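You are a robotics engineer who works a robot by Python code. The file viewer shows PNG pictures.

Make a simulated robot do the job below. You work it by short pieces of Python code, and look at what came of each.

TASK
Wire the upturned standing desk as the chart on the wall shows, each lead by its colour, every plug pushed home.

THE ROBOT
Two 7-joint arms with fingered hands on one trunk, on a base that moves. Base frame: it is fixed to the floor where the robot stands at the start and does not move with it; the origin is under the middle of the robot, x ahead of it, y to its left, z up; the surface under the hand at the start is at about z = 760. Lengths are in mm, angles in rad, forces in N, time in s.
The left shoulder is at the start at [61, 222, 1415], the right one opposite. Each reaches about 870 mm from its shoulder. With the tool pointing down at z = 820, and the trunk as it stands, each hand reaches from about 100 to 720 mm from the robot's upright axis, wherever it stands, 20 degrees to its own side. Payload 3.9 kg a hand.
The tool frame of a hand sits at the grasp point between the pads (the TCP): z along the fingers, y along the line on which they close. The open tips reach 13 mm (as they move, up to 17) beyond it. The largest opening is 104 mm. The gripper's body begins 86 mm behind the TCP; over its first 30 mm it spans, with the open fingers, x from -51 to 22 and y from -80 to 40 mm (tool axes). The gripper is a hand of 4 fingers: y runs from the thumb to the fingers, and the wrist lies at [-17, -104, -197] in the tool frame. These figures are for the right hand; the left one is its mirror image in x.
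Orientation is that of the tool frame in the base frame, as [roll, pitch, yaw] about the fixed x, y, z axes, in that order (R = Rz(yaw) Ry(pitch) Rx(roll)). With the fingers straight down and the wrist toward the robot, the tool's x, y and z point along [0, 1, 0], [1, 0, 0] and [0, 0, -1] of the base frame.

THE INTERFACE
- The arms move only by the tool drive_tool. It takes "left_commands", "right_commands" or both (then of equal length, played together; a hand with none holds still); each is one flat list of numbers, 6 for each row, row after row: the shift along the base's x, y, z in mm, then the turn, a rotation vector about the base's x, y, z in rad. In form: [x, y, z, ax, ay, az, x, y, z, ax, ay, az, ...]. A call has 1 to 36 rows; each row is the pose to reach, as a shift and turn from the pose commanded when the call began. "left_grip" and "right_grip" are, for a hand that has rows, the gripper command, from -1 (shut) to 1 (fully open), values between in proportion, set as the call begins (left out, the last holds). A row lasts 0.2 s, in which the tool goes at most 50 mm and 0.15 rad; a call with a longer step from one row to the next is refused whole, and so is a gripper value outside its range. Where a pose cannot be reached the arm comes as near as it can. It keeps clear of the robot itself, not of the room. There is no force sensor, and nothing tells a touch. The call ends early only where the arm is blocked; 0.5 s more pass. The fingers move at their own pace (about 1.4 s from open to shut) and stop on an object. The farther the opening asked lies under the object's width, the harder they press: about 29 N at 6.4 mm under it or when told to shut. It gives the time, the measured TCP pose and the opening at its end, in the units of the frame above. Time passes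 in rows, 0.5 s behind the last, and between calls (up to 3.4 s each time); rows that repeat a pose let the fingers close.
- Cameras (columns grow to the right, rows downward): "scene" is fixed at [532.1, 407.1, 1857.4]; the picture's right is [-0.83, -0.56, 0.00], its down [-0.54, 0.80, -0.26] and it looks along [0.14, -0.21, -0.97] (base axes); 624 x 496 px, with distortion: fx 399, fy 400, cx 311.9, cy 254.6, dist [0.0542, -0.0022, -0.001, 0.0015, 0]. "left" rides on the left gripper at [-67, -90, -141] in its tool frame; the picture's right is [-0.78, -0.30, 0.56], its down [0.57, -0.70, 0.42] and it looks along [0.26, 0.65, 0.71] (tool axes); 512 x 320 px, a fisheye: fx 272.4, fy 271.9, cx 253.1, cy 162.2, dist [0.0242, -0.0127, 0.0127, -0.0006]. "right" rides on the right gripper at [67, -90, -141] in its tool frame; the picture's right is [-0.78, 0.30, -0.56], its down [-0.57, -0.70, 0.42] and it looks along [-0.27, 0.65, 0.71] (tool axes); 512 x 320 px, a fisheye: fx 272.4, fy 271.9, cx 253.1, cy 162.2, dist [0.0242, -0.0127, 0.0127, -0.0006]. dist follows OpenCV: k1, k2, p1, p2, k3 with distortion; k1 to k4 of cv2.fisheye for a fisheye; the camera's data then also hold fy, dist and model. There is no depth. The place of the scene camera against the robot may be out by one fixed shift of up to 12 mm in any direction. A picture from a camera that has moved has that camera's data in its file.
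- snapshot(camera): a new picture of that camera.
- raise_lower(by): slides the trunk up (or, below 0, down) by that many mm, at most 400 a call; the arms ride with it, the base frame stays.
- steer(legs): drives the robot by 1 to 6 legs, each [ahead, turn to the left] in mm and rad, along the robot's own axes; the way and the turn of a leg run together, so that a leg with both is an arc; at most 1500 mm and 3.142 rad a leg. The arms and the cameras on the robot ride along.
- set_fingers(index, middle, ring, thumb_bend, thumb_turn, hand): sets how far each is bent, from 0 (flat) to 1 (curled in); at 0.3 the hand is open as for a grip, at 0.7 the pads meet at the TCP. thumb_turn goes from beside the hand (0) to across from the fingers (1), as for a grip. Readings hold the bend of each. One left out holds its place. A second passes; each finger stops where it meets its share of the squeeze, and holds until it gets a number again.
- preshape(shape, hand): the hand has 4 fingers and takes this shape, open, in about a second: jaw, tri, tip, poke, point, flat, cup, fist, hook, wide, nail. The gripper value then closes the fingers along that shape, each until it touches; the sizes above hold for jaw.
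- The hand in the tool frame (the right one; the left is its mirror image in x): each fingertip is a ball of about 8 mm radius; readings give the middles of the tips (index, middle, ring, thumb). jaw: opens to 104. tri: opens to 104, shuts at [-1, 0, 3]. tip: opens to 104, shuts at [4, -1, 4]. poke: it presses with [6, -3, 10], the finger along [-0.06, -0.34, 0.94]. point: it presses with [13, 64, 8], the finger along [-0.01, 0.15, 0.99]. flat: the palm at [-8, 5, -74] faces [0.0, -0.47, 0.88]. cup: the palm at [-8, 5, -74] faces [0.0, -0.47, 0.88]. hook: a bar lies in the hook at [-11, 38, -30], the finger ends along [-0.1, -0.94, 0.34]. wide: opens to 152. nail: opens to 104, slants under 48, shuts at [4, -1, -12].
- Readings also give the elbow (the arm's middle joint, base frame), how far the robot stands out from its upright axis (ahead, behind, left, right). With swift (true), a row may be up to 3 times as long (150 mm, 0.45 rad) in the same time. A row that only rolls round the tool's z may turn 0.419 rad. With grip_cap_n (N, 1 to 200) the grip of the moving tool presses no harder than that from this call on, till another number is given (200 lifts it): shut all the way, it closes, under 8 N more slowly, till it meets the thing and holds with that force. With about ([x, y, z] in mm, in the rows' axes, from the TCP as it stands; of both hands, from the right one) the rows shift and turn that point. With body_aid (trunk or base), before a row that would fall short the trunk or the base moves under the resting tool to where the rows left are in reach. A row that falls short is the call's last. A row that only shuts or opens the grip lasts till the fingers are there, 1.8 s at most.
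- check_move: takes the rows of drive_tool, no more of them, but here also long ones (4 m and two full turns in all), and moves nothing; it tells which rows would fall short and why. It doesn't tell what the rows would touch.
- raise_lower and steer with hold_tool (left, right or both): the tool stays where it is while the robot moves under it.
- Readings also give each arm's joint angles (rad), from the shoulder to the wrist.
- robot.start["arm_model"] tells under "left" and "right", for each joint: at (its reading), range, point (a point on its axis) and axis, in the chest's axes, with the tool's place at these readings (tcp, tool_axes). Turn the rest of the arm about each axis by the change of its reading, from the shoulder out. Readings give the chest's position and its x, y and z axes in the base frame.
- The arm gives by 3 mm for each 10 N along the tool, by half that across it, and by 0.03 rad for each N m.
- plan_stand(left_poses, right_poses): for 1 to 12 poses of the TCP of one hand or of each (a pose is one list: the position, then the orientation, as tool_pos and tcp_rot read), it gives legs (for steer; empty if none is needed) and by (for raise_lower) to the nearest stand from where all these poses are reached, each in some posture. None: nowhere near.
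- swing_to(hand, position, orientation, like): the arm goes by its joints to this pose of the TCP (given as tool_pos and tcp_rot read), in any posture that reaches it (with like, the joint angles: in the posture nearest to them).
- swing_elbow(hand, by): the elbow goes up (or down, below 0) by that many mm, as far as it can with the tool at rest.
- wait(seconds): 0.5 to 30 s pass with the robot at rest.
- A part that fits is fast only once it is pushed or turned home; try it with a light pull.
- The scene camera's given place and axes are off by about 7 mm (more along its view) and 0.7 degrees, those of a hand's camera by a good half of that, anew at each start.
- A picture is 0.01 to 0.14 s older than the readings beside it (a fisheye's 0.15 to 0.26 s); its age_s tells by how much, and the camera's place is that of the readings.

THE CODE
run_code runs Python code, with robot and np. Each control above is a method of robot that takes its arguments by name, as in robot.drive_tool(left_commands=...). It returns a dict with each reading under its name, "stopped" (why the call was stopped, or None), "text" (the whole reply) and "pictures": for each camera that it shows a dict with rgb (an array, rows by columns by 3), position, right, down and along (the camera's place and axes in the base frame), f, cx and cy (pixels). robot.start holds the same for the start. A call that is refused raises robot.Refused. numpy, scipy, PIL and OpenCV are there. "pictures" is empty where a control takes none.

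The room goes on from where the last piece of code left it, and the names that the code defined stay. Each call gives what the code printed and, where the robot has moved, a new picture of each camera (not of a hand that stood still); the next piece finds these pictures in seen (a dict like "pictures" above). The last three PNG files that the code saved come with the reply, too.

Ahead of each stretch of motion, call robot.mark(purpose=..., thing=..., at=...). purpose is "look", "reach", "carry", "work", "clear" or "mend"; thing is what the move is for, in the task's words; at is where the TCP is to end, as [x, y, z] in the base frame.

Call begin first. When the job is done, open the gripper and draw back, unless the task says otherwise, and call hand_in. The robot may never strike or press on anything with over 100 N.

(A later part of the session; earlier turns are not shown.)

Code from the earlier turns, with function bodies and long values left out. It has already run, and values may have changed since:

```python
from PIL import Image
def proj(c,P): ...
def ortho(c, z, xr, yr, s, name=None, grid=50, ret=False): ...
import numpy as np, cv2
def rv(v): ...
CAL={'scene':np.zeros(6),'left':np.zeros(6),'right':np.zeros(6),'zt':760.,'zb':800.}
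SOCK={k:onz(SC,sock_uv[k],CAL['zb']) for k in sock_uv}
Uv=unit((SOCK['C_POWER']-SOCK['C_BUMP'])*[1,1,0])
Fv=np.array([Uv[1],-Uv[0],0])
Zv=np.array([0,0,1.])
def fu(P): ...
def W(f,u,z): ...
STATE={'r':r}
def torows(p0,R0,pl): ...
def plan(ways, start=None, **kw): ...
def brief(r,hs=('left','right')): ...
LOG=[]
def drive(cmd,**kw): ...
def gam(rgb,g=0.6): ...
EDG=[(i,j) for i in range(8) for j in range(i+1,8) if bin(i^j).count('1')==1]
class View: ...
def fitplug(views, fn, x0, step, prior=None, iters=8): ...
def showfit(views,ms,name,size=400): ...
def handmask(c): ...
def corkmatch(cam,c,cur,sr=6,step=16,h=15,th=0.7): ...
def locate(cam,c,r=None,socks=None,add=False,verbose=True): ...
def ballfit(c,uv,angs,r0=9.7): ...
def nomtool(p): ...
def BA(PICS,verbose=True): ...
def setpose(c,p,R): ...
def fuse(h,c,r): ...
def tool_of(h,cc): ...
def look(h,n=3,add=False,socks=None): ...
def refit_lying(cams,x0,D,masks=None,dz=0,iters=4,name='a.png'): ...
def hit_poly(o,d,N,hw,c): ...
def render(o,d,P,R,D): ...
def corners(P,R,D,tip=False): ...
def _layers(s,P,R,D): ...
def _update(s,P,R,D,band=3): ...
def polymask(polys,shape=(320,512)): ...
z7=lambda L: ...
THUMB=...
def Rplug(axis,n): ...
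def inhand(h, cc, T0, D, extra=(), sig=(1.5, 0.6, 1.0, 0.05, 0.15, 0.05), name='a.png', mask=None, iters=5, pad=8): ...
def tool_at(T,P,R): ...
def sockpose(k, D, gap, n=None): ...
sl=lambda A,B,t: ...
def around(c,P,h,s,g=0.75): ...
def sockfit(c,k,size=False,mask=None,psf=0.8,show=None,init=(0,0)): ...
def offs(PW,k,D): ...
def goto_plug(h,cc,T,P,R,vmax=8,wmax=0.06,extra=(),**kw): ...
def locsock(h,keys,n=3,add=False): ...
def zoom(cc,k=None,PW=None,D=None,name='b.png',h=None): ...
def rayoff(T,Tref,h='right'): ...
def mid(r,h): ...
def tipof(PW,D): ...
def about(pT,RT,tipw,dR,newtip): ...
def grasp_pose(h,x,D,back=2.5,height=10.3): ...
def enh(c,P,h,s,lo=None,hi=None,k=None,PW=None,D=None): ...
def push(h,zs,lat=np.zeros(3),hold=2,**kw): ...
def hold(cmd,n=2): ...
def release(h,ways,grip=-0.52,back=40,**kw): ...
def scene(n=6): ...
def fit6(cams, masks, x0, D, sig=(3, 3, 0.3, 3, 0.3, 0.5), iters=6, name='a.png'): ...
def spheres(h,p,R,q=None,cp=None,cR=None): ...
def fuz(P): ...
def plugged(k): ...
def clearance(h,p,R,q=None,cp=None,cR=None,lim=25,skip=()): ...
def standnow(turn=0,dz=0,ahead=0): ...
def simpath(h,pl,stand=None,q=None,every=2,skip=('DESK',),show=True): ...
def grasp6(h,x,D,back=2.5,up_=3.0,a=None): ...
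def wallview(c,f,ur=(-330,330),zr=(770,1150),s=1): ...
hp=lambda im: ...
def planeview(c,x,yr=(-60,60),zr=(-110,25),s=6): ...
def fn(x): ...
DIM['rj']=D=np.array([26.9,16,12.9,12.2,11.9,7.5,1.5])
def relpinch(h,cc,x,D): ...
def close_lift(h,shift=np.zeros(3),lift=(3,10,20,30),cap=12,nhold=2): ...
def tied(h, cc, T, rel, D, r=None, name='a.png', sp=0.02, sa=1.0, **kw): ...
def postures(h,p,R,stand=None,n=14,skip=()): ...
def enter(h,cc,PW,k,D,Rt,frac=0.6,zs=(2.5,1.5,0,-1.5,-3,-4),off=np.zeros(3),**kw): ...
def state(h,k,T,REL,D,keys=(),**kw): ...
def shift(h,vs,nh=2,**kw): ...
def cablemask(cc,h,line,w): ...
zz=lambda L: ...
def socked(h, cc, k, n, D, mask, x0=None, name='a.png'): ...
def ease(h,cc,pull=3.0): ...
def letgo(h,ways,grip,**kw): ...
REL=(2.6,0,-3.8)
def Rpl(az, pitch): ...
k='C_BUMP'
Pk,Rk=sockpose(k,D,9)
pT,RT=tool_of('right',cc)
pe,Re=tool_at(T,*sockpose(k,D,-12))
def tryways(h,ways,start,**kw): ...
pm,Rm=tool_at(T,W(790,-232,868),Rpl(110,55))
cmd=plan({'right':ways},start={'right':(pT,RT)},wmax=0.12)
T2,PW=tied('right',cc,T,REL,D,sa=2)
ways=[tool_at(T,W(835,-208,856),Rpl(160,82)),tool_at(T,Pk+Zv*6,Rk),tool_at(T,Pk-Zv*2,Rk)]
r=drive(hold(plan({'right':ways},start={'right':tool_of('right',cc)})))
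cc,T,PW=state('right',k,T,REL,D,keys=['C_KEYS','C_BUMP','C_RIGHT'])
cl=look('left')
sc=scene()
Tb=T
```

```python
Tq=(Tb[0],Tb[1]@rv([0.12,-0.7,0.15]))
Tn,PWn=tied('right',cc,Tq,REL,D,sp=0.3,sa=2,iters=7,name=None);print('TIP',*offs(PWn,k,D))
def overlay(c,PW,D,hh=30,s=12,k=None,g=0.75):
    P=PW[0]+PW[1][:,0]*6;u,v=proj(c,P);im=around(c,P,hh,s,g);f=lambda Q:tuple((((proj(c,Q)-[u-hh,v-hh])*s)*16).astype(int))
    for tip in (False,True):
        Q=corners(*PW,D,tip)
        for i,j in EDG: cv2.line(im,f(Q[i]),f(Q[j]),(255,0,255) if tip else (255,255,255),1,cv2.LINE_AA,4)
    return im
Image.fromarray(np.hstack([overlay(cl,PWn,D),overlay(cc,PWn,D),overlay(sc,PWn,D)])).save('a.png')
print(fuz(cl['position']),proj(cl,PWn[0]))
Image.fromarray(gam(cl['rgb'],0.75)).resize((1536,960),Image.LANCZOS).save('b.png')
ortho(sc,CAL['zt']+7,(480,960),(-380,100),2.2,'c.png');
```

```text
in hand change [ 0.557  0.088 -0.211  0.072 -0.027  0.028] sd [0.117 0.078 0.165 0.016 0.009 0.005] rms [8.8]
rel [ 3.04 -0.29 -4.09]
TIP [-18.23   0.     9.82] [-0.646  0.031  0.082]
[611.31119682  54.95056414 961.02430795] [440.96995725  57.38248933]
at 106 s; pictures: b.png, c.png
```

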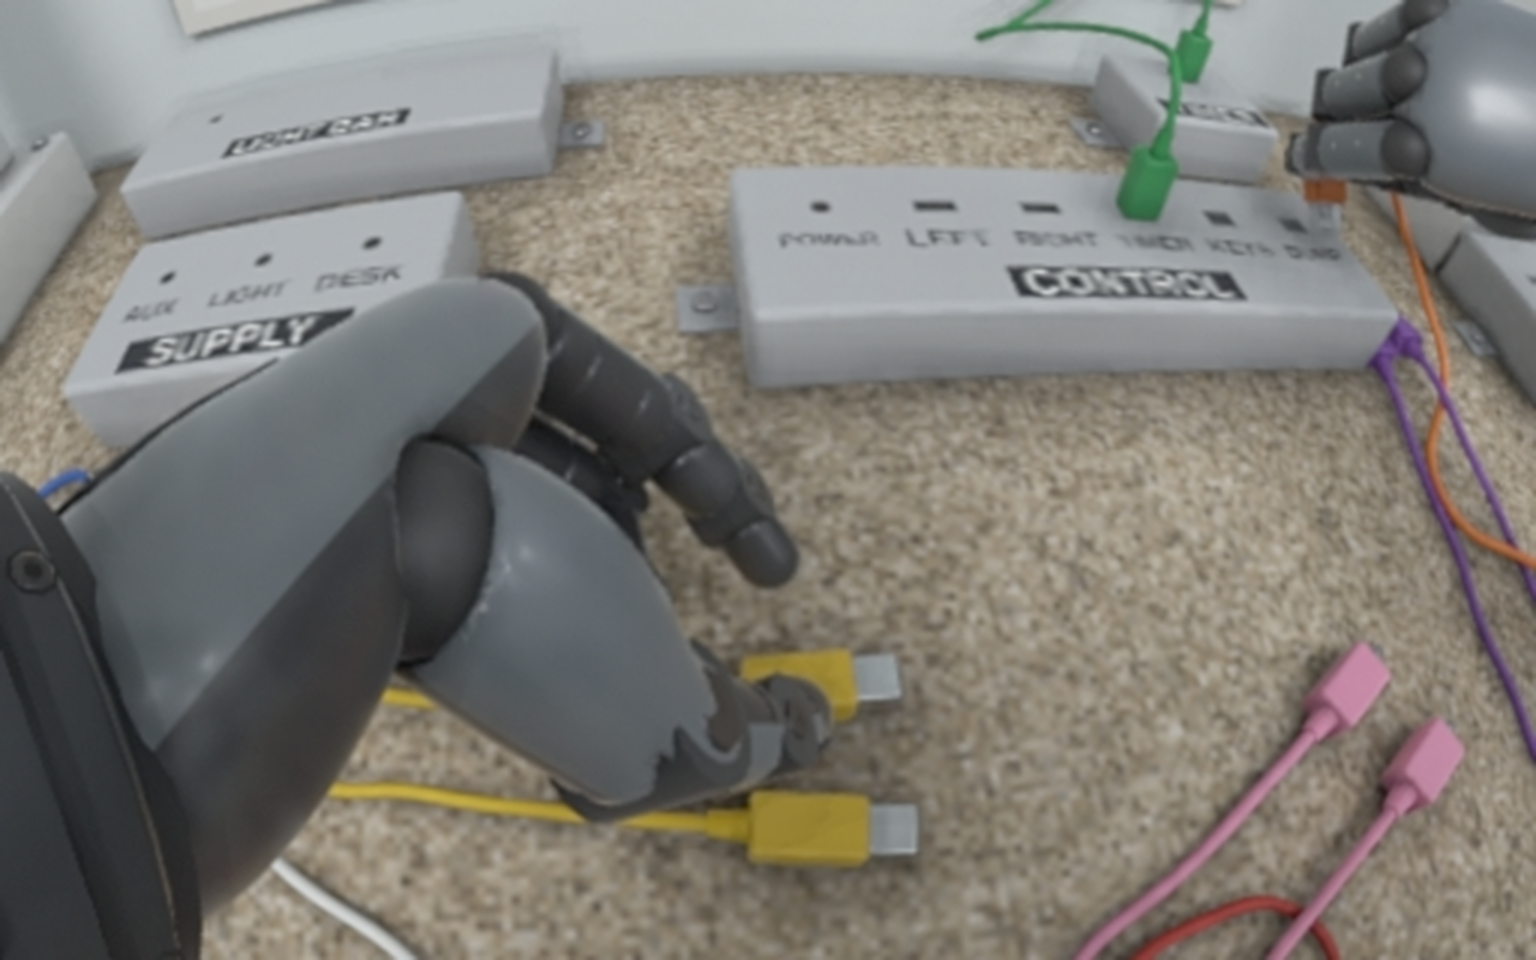

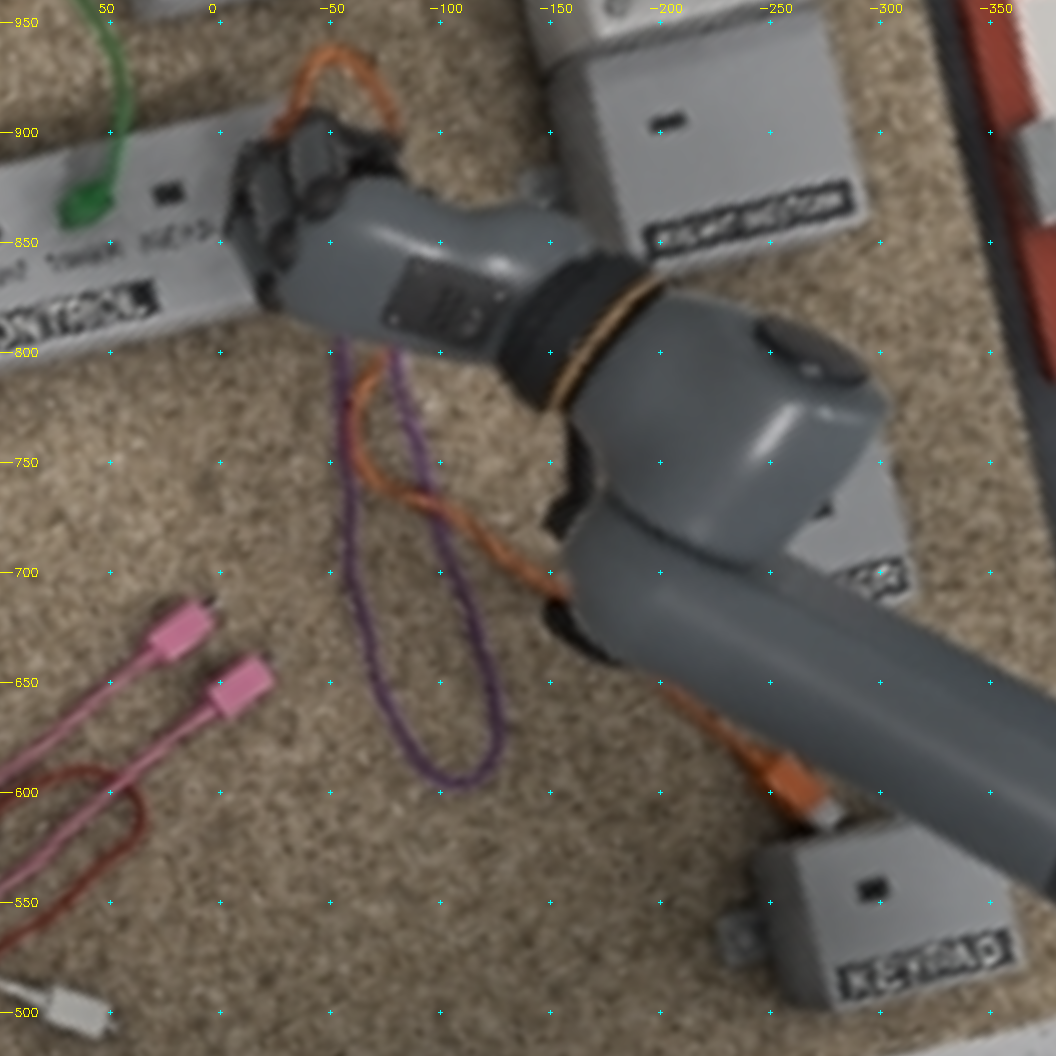

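```python
T=Tn;PW=PWn;REL=(3.0,0,-4.0)
print('plug y axis',np.round(fuz(PW[1][:,1]),3))
pT,RT=tool_of('right',cc);tipw=tipof(PW,D)
yv=PW[1][:,1];w_=np.cross(yv,Uv*np.sign(yv@Uv))*0.6
tg=about(pT,RT,tipw,rv(w_),SOCK[k]+W(-1.8,0,4.8))
robot.mark(purpose='work',thing='orange plug into CONTROL: BUMP',at=[float(v) for v in SOCK[k]+Zv*16])
r=drive(hold(plan({'right':[(tg[0]+Zv*2-Fv*4,tg[1]),tg]},start={'right':(pT,RT)},vmax=7)));STATE['cmd']=tg
cc,T,PW=state('right',k,T,REL,D,keys=['C_KEYS','C_RIGHT'],sp=0.1)
print('plug y axis',np.round(fuz(PW[1][:,1]),3))
cl=look('left');Image.fromarray(overlay(cl,PW,D,20,20)).save('a.png')
```

```text
plug y axis [-0.082 -0.996  0.03 ]
t 107.8 stopped None chest [188.7, 22.6, 1182.9] base [188.2, 19.0, -0.057]
right [884.0, -2.9, 833.0] [ 859.8 -205.6] [2.978, 0.927, 3.085] open 11.0 q [0.937, 0.663, -1.375, 1.372, 0.407, -0.03, -0.293] elbow [484.3, -335.1, 1057.6] tips [8.5, 11.7, 4.4] [1.5, -16.2, 3.0]
{'C_KEYS': ([-0.04, 0.08], [-0.09, -0.02], 5.9), 'C_RIGHT': ([-0.27, 0.19], [-0.86, -0.44], 4.3)}
right matches 33 med 0.15 d [ 0.0003  0.0013 -0.0008 -0.5268  0.1263  0.8765]
lag (tool - command) [-0.8   1.73  0.02] [-0.011 -0.     0.003]
in hand change [ 0.007 -0.294 -0.101  0.017 -0.    -0.005] sd [0.129 0.092 0.164 0.016 0.008 0.006] rms [7.6]
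rel [ 3.01 -0.35 -4.1 ]
TIP [-2.55  1.46  4.84] [-0.646  0.006  0.055]
plug y axis [-0.046 -0.998  0.031]
left matches 340 med 0.09 d [ 0.0004  0.0018 -0.0019 -0.2544 -0.824   0.3955]
at 108 s; pictures: scene, right, b.png, a.png
```

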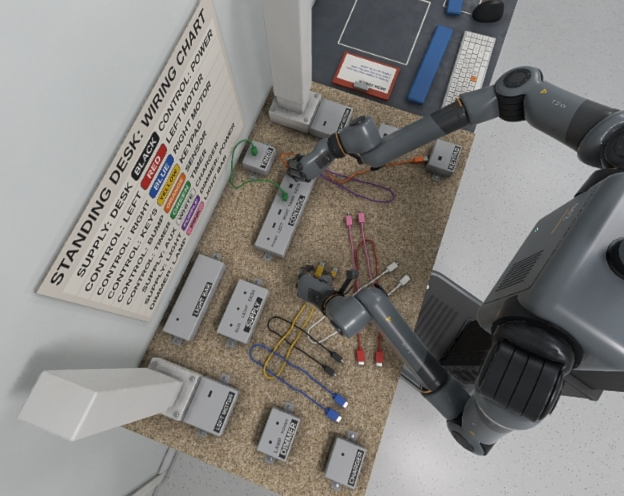

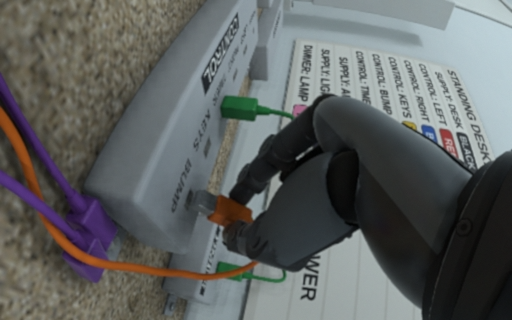

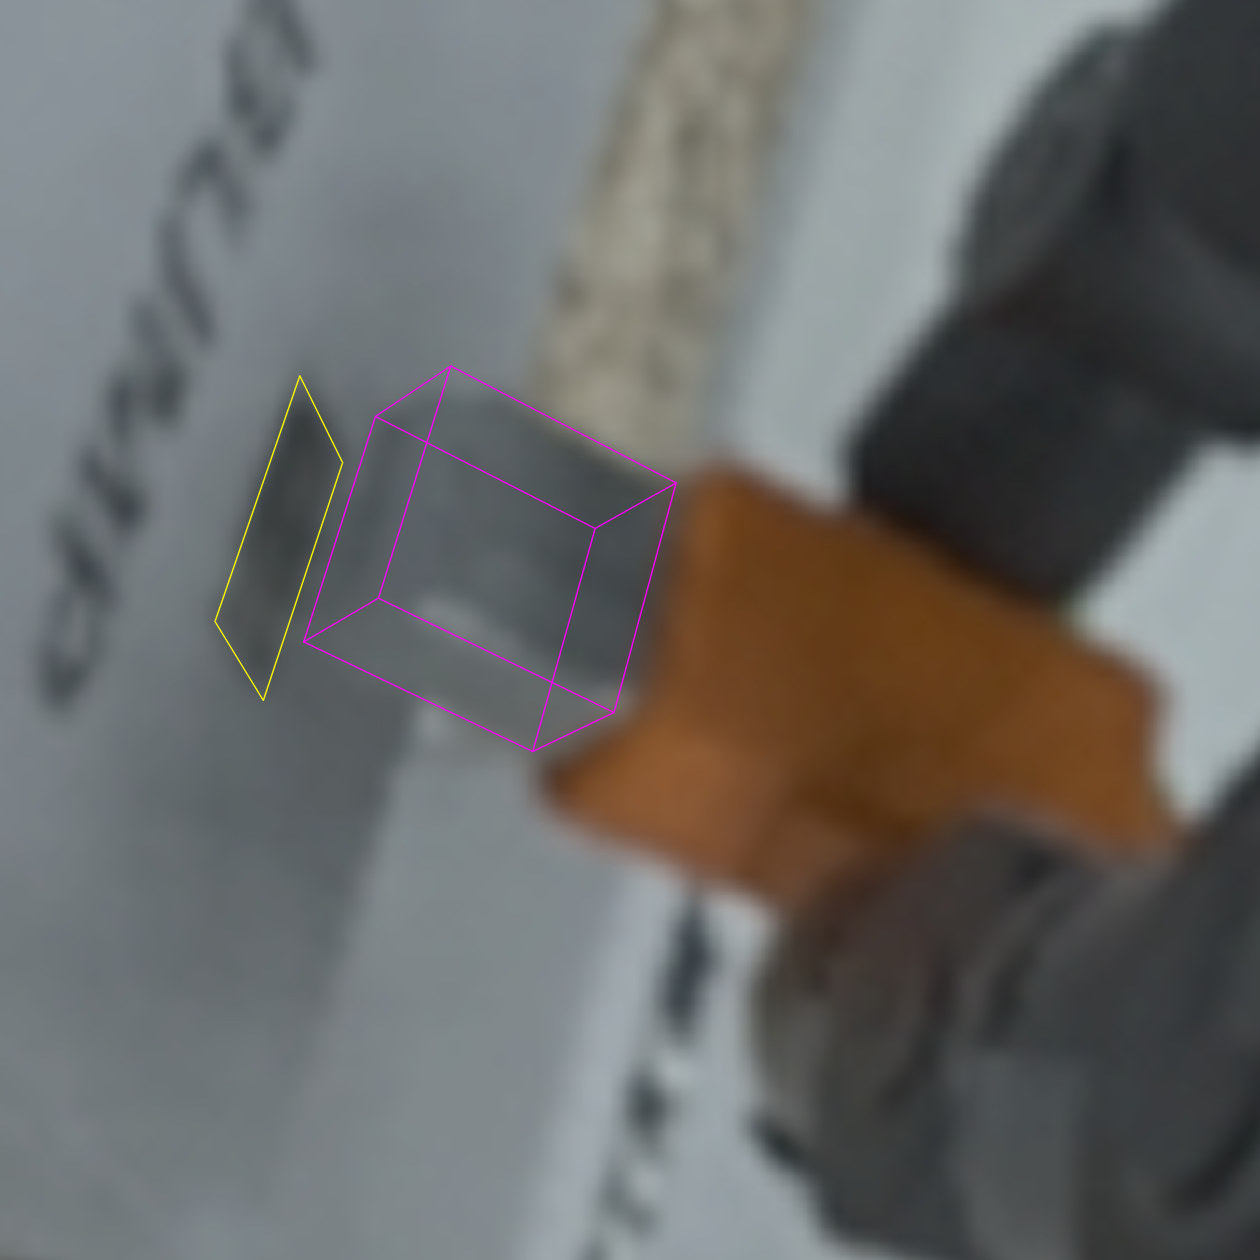

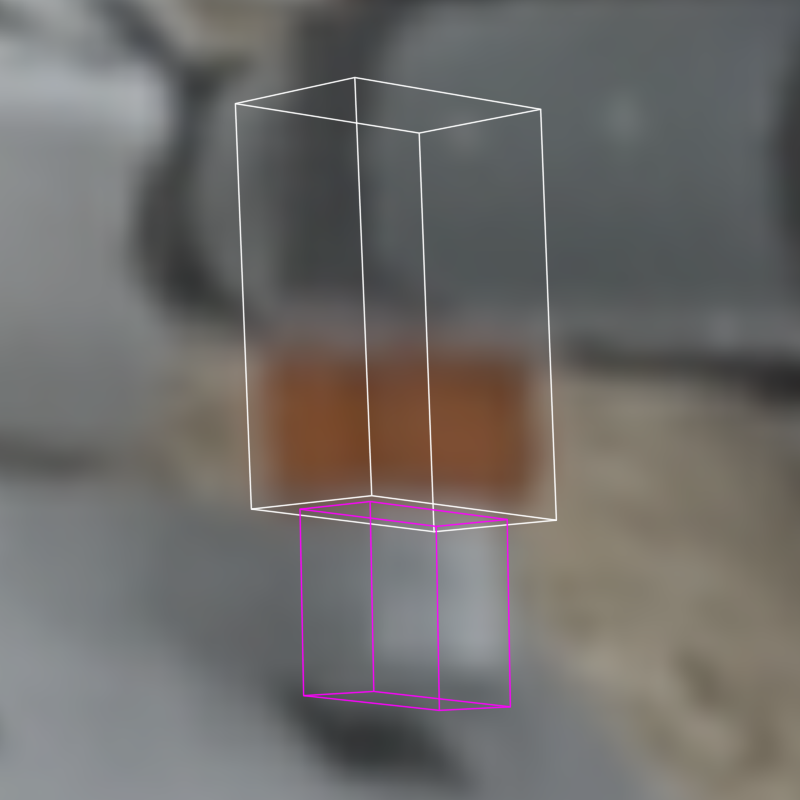

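```python
r=shift('right',[W(0.3,-1.7,-0.5),W(0.3,-1.7,-2),W(0.3,-1.7,-4),W(0.3,-1.7,-6)])
cc,T,PW=state('right',k,T,REL,D,keys=['C_KEYS','C_RIGHT'],sp=0.1)
print('plug y axis',np.round(fuz(PW[1][:,1]),3))
cl=look('left');Image.fromarray(overlay(cl,PW,D,20,20)).save('a.png')
```

```text
t 109.6 stopped None chest [188.5, 22.7, 1182.8] base [188.2, 19.0, -0.057]
right [884.1, -2.7, 825.2] [ 859.9 -205.5] [2.978, 0.927, 3.085] open 12.9 q [0.929, 0.654, -1.375, 1.353, 0.405, -0.016, -0.3] elbow [482.5, -337.2, 1056.0] tips [8.5, 11.7, 4.4] [-0.6, -14.5, 2.2]
{'C_KEYS': ([-0.15, 0.2], [-0.31, -0.17], 6.3), 'C_RIGHT': ([-0.41, 0.67], [-1.55, -0.4], 7.5)}
right matches 35 med 0.15 d [ 0.0015  0.003  -0.0004 -0.944   0.4972  0.3978]
lag (tool - command) [-1.13  1.96 -0.57] [-0.01  -0.002  0.004]
in hand change [-0.22   0.029 -0.005  0.055 -0.013  0.043] sd [0.115 0.099 0.16  0.016 0.007 0.005] rms [6.6]
rel [ 2.72 -0.31 -4.03]
TIP [-2.38 -0.75 -0.08] [-0.657 -0.035  0.108]
plug y axis [-0.059 -0.994  0.097]
left matches 340 med 0.09 d [ 0.0007  0.0025 -0.0019 -0.4791 -0.7105  0.3068]
at 110 s; pictures: scene, right, b.png, a.png
```

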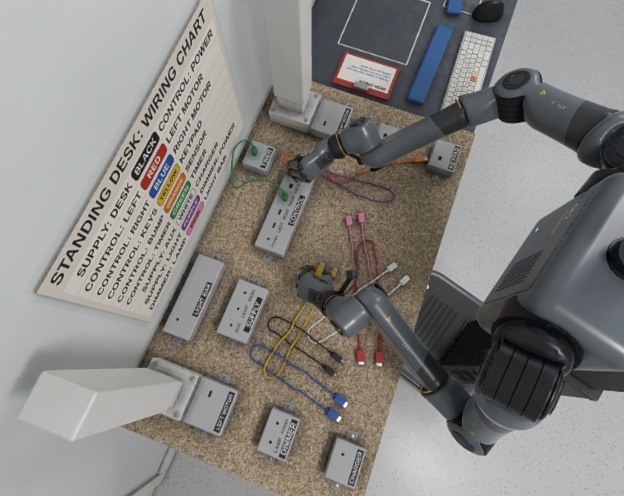

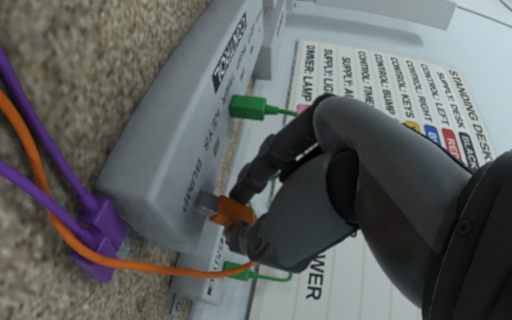

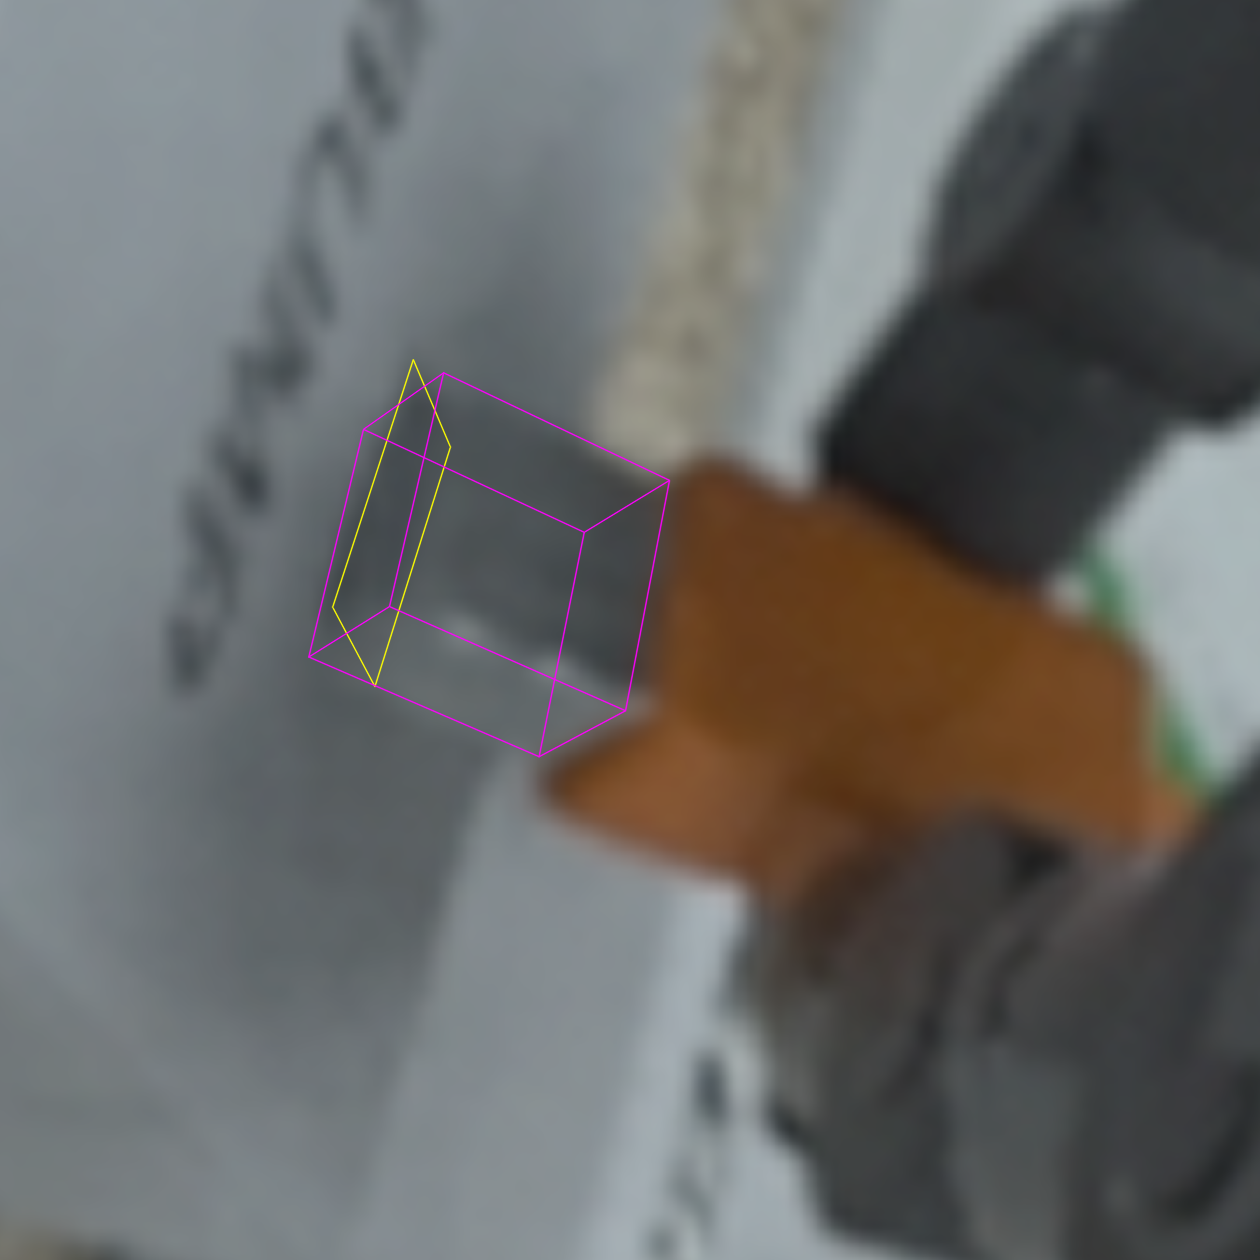

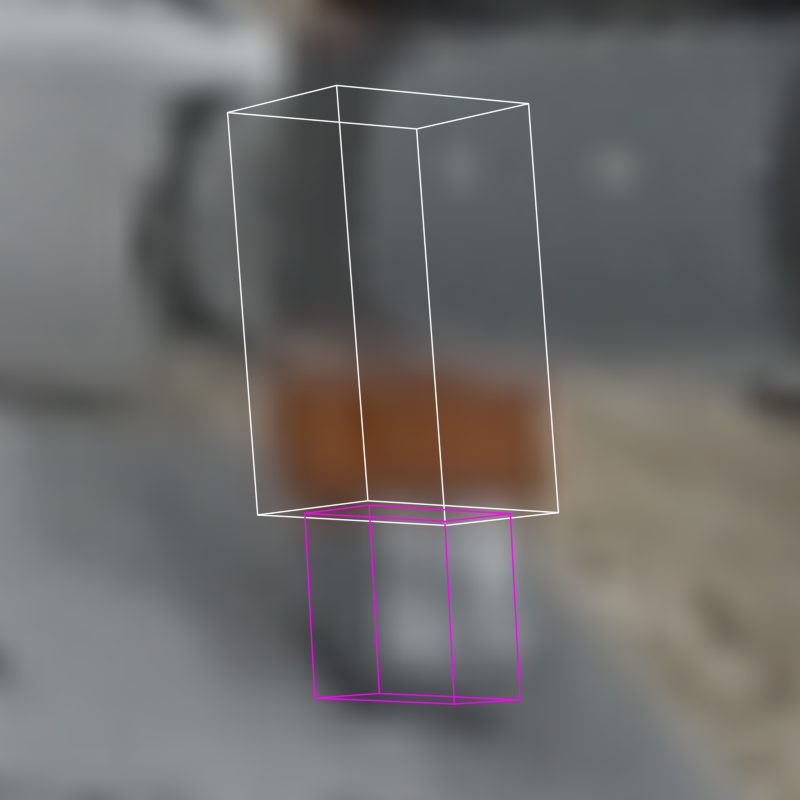

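```python
r=shift('right',[W(-2,0.3,0.8),W(-4.5,0.5,1.6),W(-7,0.5,1.8),W(-9.5,0.5,1.6)])
Tp=(T[0],T[1]@rv([0,0.3,0]))
cc,T,PW=state('right',k,Tp,REL,D,keys=['C_KEYS','C_RIGHT'],sp=0.25,iters=7)
print('plug y axis',np.round(fuz(PW[1][:,1]),3))
cl=look('left');Image.fromarray(overlay(cl,PW,D,20,20)).save('a.png')
```

```text
t 111.3 stopped None chest [188.4, 22.5, 1182.9] base [188.2, 19.0, -0.057]
right [875.0, -4.9, 827.8] [ 850.5 -205.5] [2.978, 0.927, 3.085] open 13.0 q [0.899, 0.679, -1.351, 1.405, 0.38, -0.042, -0.3] elbow [475.5, -344.5, 1052.9] tips [8.1, 10.1, 3.1] [0.4, -13.6, 2.5]
{'C_KEYS': ([-0.03, -0.12], [0.0, -0.15], 7.6), 'C_RIGHT': ([-0.25, -0.1], [-0.79, -0.76], 6.6)}
right matches 42 med 0.14 d [ 0.0009  0.0014  0.0007 -1.205   0.5449  0.5769]
lag (tool - command) [-1.82  1.26 -0.41] [-0.011 -0.     0.003]
in hand change [-2.841 -1.087  0.362  0.006 -0.016 -0.011] sd [0.085 0.101 0.16  0.019 0.01  0.006] rms [7.3]
rel [ 0.11 -1.11 -3.63]
TIP [-5.09 -0.76  0.79] [-0.421 -0.054  0.101]
plug y axis [-0.069 -0.993  0.091]
left matches 343 med 0.09 d [ 0.0008  0.0027 -0.0016 -0.5107 -0.7477  0.4997]
at 111 s; pictures: scene, right, b.png, a.png
```

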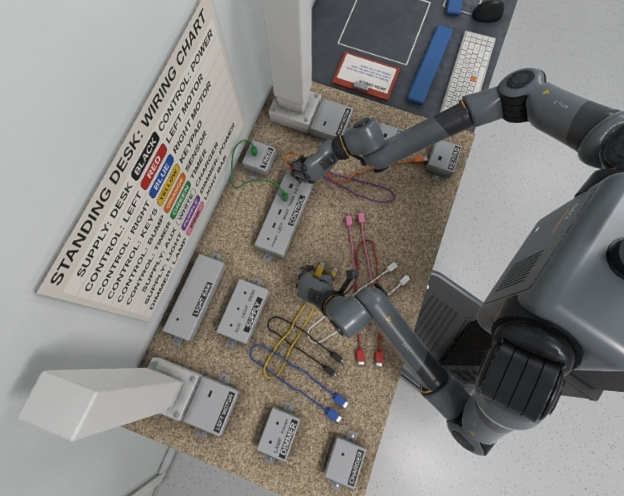

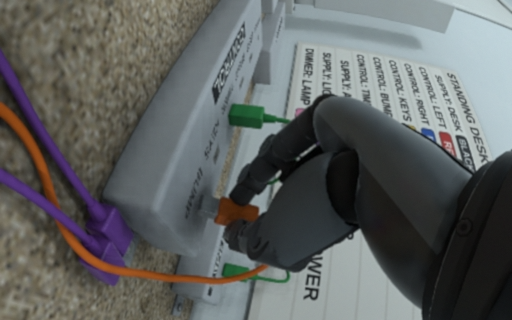

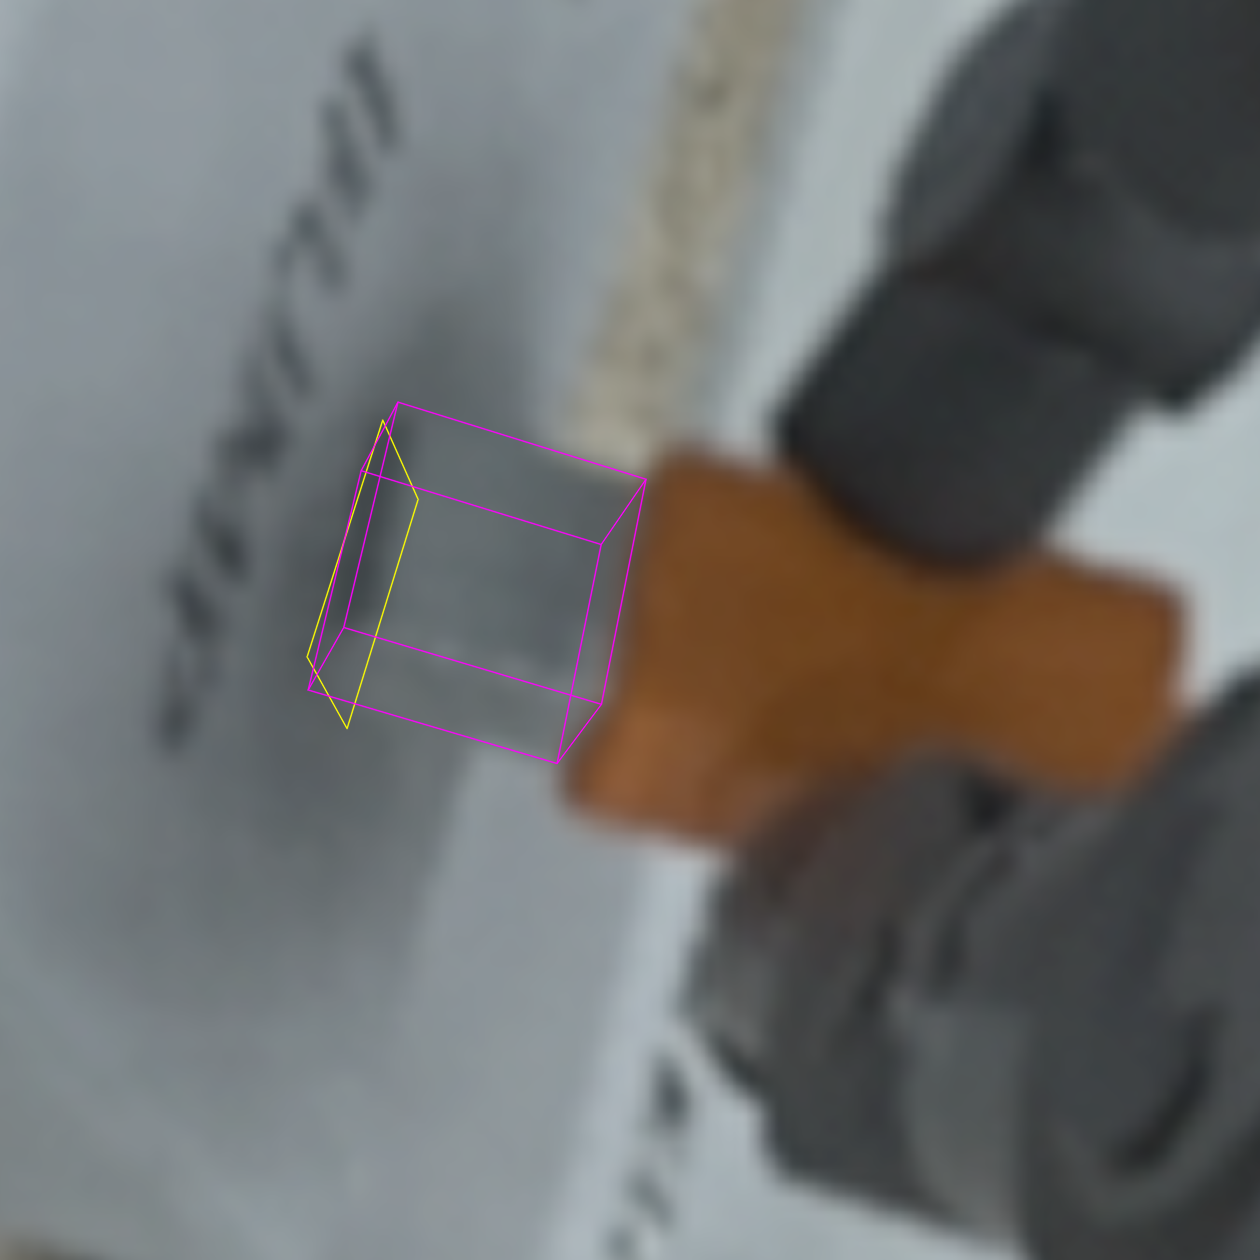

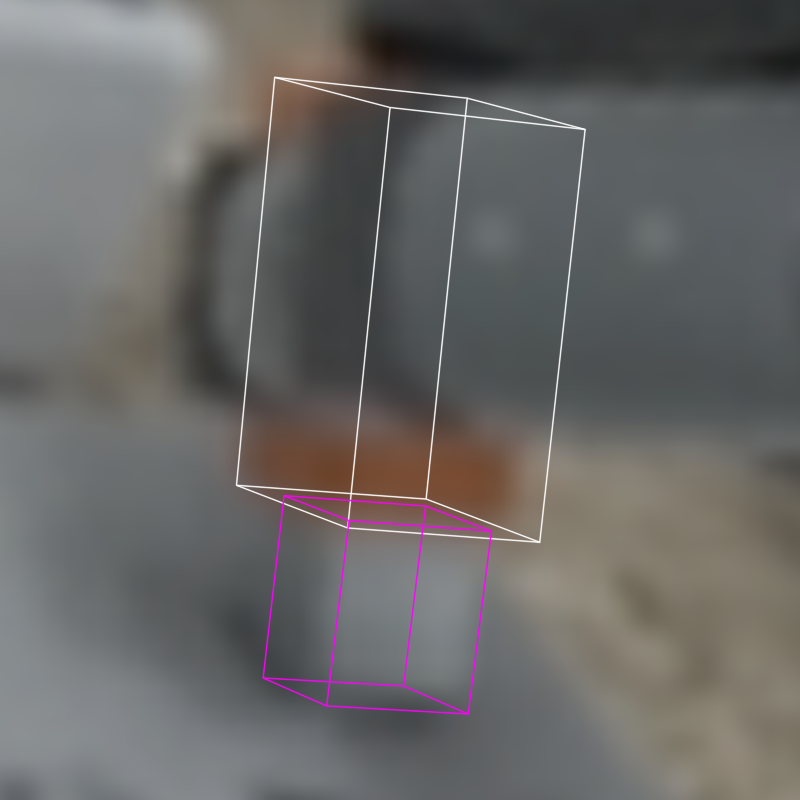

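```python
cl=locsock('left',['C_KEYS','C_RIGHT','C_LEFT','C_POWER'],n=6)
u_,v_=proj(cl,PW[0]+PW[1][:,0]*6)
f20=lambda L:np.array(L)/20+[u_-20,v_-20]
ml=polymask([f20([(150,130),(330,110),(350,0),(800,0),(800,470),(520,440),(260,430),(160,400)])])
print(ml.sum(),THUMB['right'].sum(),ml.dtype)
if ml.sum()<1e5: ml=~ml
P0,R0=PW
f1=lambda x:(P0+R0@x[:3],R0@rv(x[3:6]),D)
mi=polymask([(np.array([(770,430),(830,330),(1150,400),(1050,560),(960,590),(840,540)])/14+proj(cc,P0+R0[:,0]*12)-45)]);mi=~mi if mi.sum()<1e5 else mi
views=[View(cc,P0,R0,D,mask=THUMB['right']&mi,ss=3,pad=8),View(cl,P0,R0,D,mask=ml,ss=5,pad=6)]
xx,sd=fitplug(views,lambda x:[f1(x)]*2,np.zeros(6),[.3,.3,.3,.03,.02,.02],prior=lambda x:x/np.array([3,3,3,.1,.2,.1]),iters=8)
showfit(views,[f1(xx)]*2,'a.png',450);PWj=f1(xx)[:2];print(np.round(xx,2),np.round(sd,2),offs(PWj,k,D))
pT,RT=tool_of('right',cc)
for i_ in (0,3): print(np.round(PWj[1].T@(pT+RT@np.array(STATE['r']['right_fingertips'][i_])-PWj[0]),1))
```

```text
{'C_KEYS': ([-0.3, -0.01], [0.5, -0.04], 4.0), 'C_RIGHT': ([-0.08, 0.13], [0.2, -0.27], 3.7), 'C_LEFT': ([0.13, 0.15], [-0.07, -0.29], 3.0), 'C_POWER': ([0.3, 0.09], [-0.29, -0.18], 3.5)}
left matches 344 med 0.09 d [ 0.0008  0.0028 -0.0015 -0.5654 -0.7764  0.4992]
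163128 157297 bool
[-0.26 -0.88 -1.39 -0.08 -0.03  0.02] [0.06 0.09 0.15 0.02 0.01 0.  ] (array([-4.29, -0.48,  0.7 ]), array([-0.446, -0.072,  0.02 ]))
[  1.4 -10.8   4.6]
[-0.7 14.   5.7]
at 111 s; pictures: a.png
```

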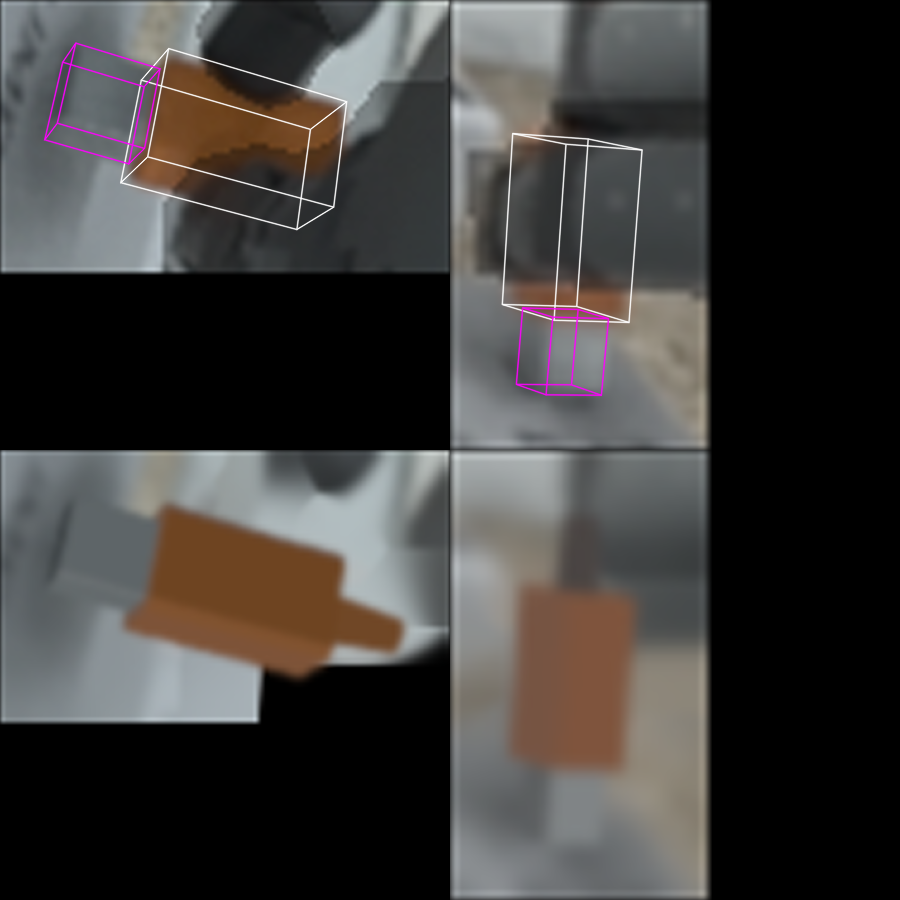

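```python
tipw=tipof(PWj,D)
def stepto(a,tip,yaw=0): return about(pT,RT,tipw,rv(-Uv*a+Fv*yaw),SOCK[k]+W(*tip))
for a_ in (0.26,0.33):
    pq,Rq=stepto(a_,(0,0,-12));print(a_,np.round(fuz(rv(-Uv*a_+Fv*0.04)@PWj[1][:,0]),3))
    print(simpath('right',[(pq,Rq)],skip=()))
pl=[stepto(0.04,(-3.3,-0.3,1.0),0.01),stepto(0.09,(-2.0,0,1.0),0.02),stepto(0.14,(-1.0,0,0.5),0.03),stepto(0.19,(-0.7,0,-0.5),0.04),stepto(0.24,(-0.5,0,-1.5),0.04),stepto(0.29,(-0.4,0,-3),0.04),stepto(0.32,(-0.3,0,-4.5),0.04)]
simpath('right',pl,every=1,skip=())
print(robot.check_move(right_commands=torows(pT,RT,pl))['text'])
```

```text
0.26 [-0.202 -0.035 -0.979]
0 [ 847. -206.  814.] [ 0.56  0.49 -1.    1.3   0.08  0.11 -0.55] e 0 elb [ 335. -400.  970.] {'CONTROL': ('idx1', 4), 'DESK': ('cam', 9)}
[ 0.56419743  0.49350524 -0.99939648  1.29570281  0.07788862  0.11085831 -0.54785826]
0.33 [-0.133 -0.034 -0.991]
0 [ 845. -206.  814.] [ 0.5   0.44 -0.93  1.27  0.02  0.17 -0.61] e 0 elb [ 325. -387.  956.] {'CONTROL': ('idx1', 4), 'DESK': ('cam', -3)}
[ 0.50294428  0.44365403 -0.92809876  1.26836597  0.02068472  0.17156436 -0.61496749]
0 [ 850. -206.  827.] [ 0.84  0.66 -1.28  1.39  0.33 -0.02 -0.34] e 0 elb [ 376. -438. 1037.] {'CONTROL': ('idx1', 17)}
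1 [ 850. -206.  827.] [ 0.77  0.63 -1.21  1.38  0.28  0.   -0.38] e 0 elb [ 366. -433. 1021.] {'CONTROL': ('idx1', 17)}
2 [ 850. -206.  827.] [ 0.7   0.6  -1.14  1.37  0.24  0.03 -0.43] e 0 elb [ 356. -427. 1006.] {'CONTROL': ('idx1', 17)}
3 [ 848. -207.  826.] [ 0.64  0.57 -1.08  1.35  0.2   0.07 -0.49] e 0 elb [ 347. -419.  992.] {'CONTROL': ('idx1', 16)}
4 [ 847. -207.  825.] [ 0.59  0.53 -1.03  1.34  0.16  0.1  -0.54] e 0 elb [ 338. -411.  979.] {'CONTROL': ('idx1', 15), 'DESK': ('cam', 20)}
5 [ 845. -207.  823.] [ 0.55  0.5  -0.98  1.32  0.13  0.14 -0.6 ] e 0 elb [ 330. -402.  969.] {'CONTROL': ('idx1', 14), 'DESK': ('cam', 10)}
6 [ 845. -207.  822.] [ 0.52  0.48 -0.95  1.3   0.12  0.17 -0.64] e 0 elb [ 326. -396.  963.] {'CONTROL': ('idx1', 13), 'DESK': ('cam', 3)}
every row is in reach
right fingertips at the last pose, as now bent (base frame): [[868.0, 4.0, 816.0], [820.0, -22.0, 850.0], [820.0, -28.0, 870.0], [873.0, -21.0, 820.0]]
at 111 s; pictures: scene
```

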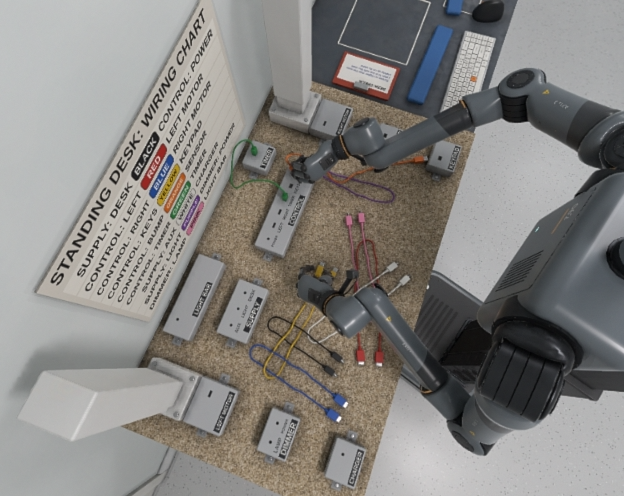

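```python
pl=[stepto(0.04,(-3.3,-0.3,1.0),0.01),stepto(0.09,(-2.0,0,1.0),0.02),stepto(0.14,(-0.8,0,0.5),0.03),stepto(0.19,(-0.3,0,-0.5),0.04),stepto(0.23,(0,0,-1.8),0.04),stepto(0.25,(0,0,-3.5),0.04)]
r=drive(hold({'right_commands':torows(pT,RT,pl)}));STATE['cmd']=pl[-1]
Tj=(RT.T@(PWj[0]-pT),RT.T@PWj[1])
def joint(h,k,T,D,cl_mask=None,keys=(),keys2=(),sig=(2,2,2,.1,.2,.1),m1=None):
    cc=locsock(h,list(keys));h2='left' if h=='right' else 'right';cl=locsock(h2,list(keys2),n=6)
    pT,RT=tool_of(h,cc);print('lag',np.round(fuz(pT-STATE['cmd'][0]),2));P0=pT+RT@T[0];R0=RT@T[1]
    f1=lambda x:(P0+R0@x[:3],R0@rv(x[3:6]),D)
    views=[View(cc,P0,R0,D,mask=THUMB[h] if m1 is None else m1,ss=3,pad=8)]+([View(cl,P0,R0,D,mask=cl_mask,ss=5,pad=6)] if cl_mask is not None else [])
    xx,sd=fitplug(views,lambda x:[f1(x)]*len(views),np.zeros(6),[.3,.3,.3,.03,.02,.02],prior=lambda x:x/np.array(sig),iters=8)
    PW=f1(xx)[:2];print('change',np.round(xx,2),'TIP',*offs(PW,k,D))
    zoom(cc,k,PW,D);Image.fromarray(overlay(cl,PW,D,20,20)).save('a.png')
    return cc,cl,(RT.T@(PW[0]-pT),RT.T@PW[1]),PW
cc,cl,Tj,PWj=joint('right',k,Tj,D,keys=['C_KEYS','C_RIGHT'],keys2=['C_KEYS','C_RIGHT','C_LEFT'],sig=(2,0.7,0.7,.1,.2,.1),m1=THUMB['right']&mi)
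```

```text
t 113.4 stopped None chest [188.6, 21.6, 1181.7] base [188.2, 19.0, -0.057]
right [871.2, -6.0, 825.9] [ 846.6 -205.7] [2.686, 1.141, 2.837] open 8.4 q [0.583, 0.525, -1.016, 1.332, 0.161, 0.12, -0.555] elbow [421.3, -317.8, 977.2] tips [7.7, 9.0, 4.0] [-0.6, -13.0, 1.9]
{'C_KEYS': ([0.64, -6.41], [-4.25, -14.9], 11.3), 'C_RIGHT': ([4.57, -7.34], [57.39, 39.1], 8.9)}
right matches 0 med None d [-0.0117 -0.0138 -0.0201 -0.6461  2.2167  6.0664]
{'C_KEYS': ([-0.34, -0.04], [0.53, 0.03], 3.4), 'C_RIGHT': ([-0.06, 0.13], [0.18, -0.27], 3.2), 'C_LEFT': ([0.1, 0.15], [-0.04, -0.28], 2.9)}
left matches 334 med 0.09 d [ 0.0003  0.0024 -0.0003 -0.4957 -1.0391  0.3632]
lag [7.13 0.33 2.12]
change [-1.59 -0.58 -0.87  0.01  0.03  0.  ] TIP [ 9.16  0.48 -0.15] [-0.18  -0.048  0.03 ]
at 114 s; pictures: scene, right, b.png, a.png
```

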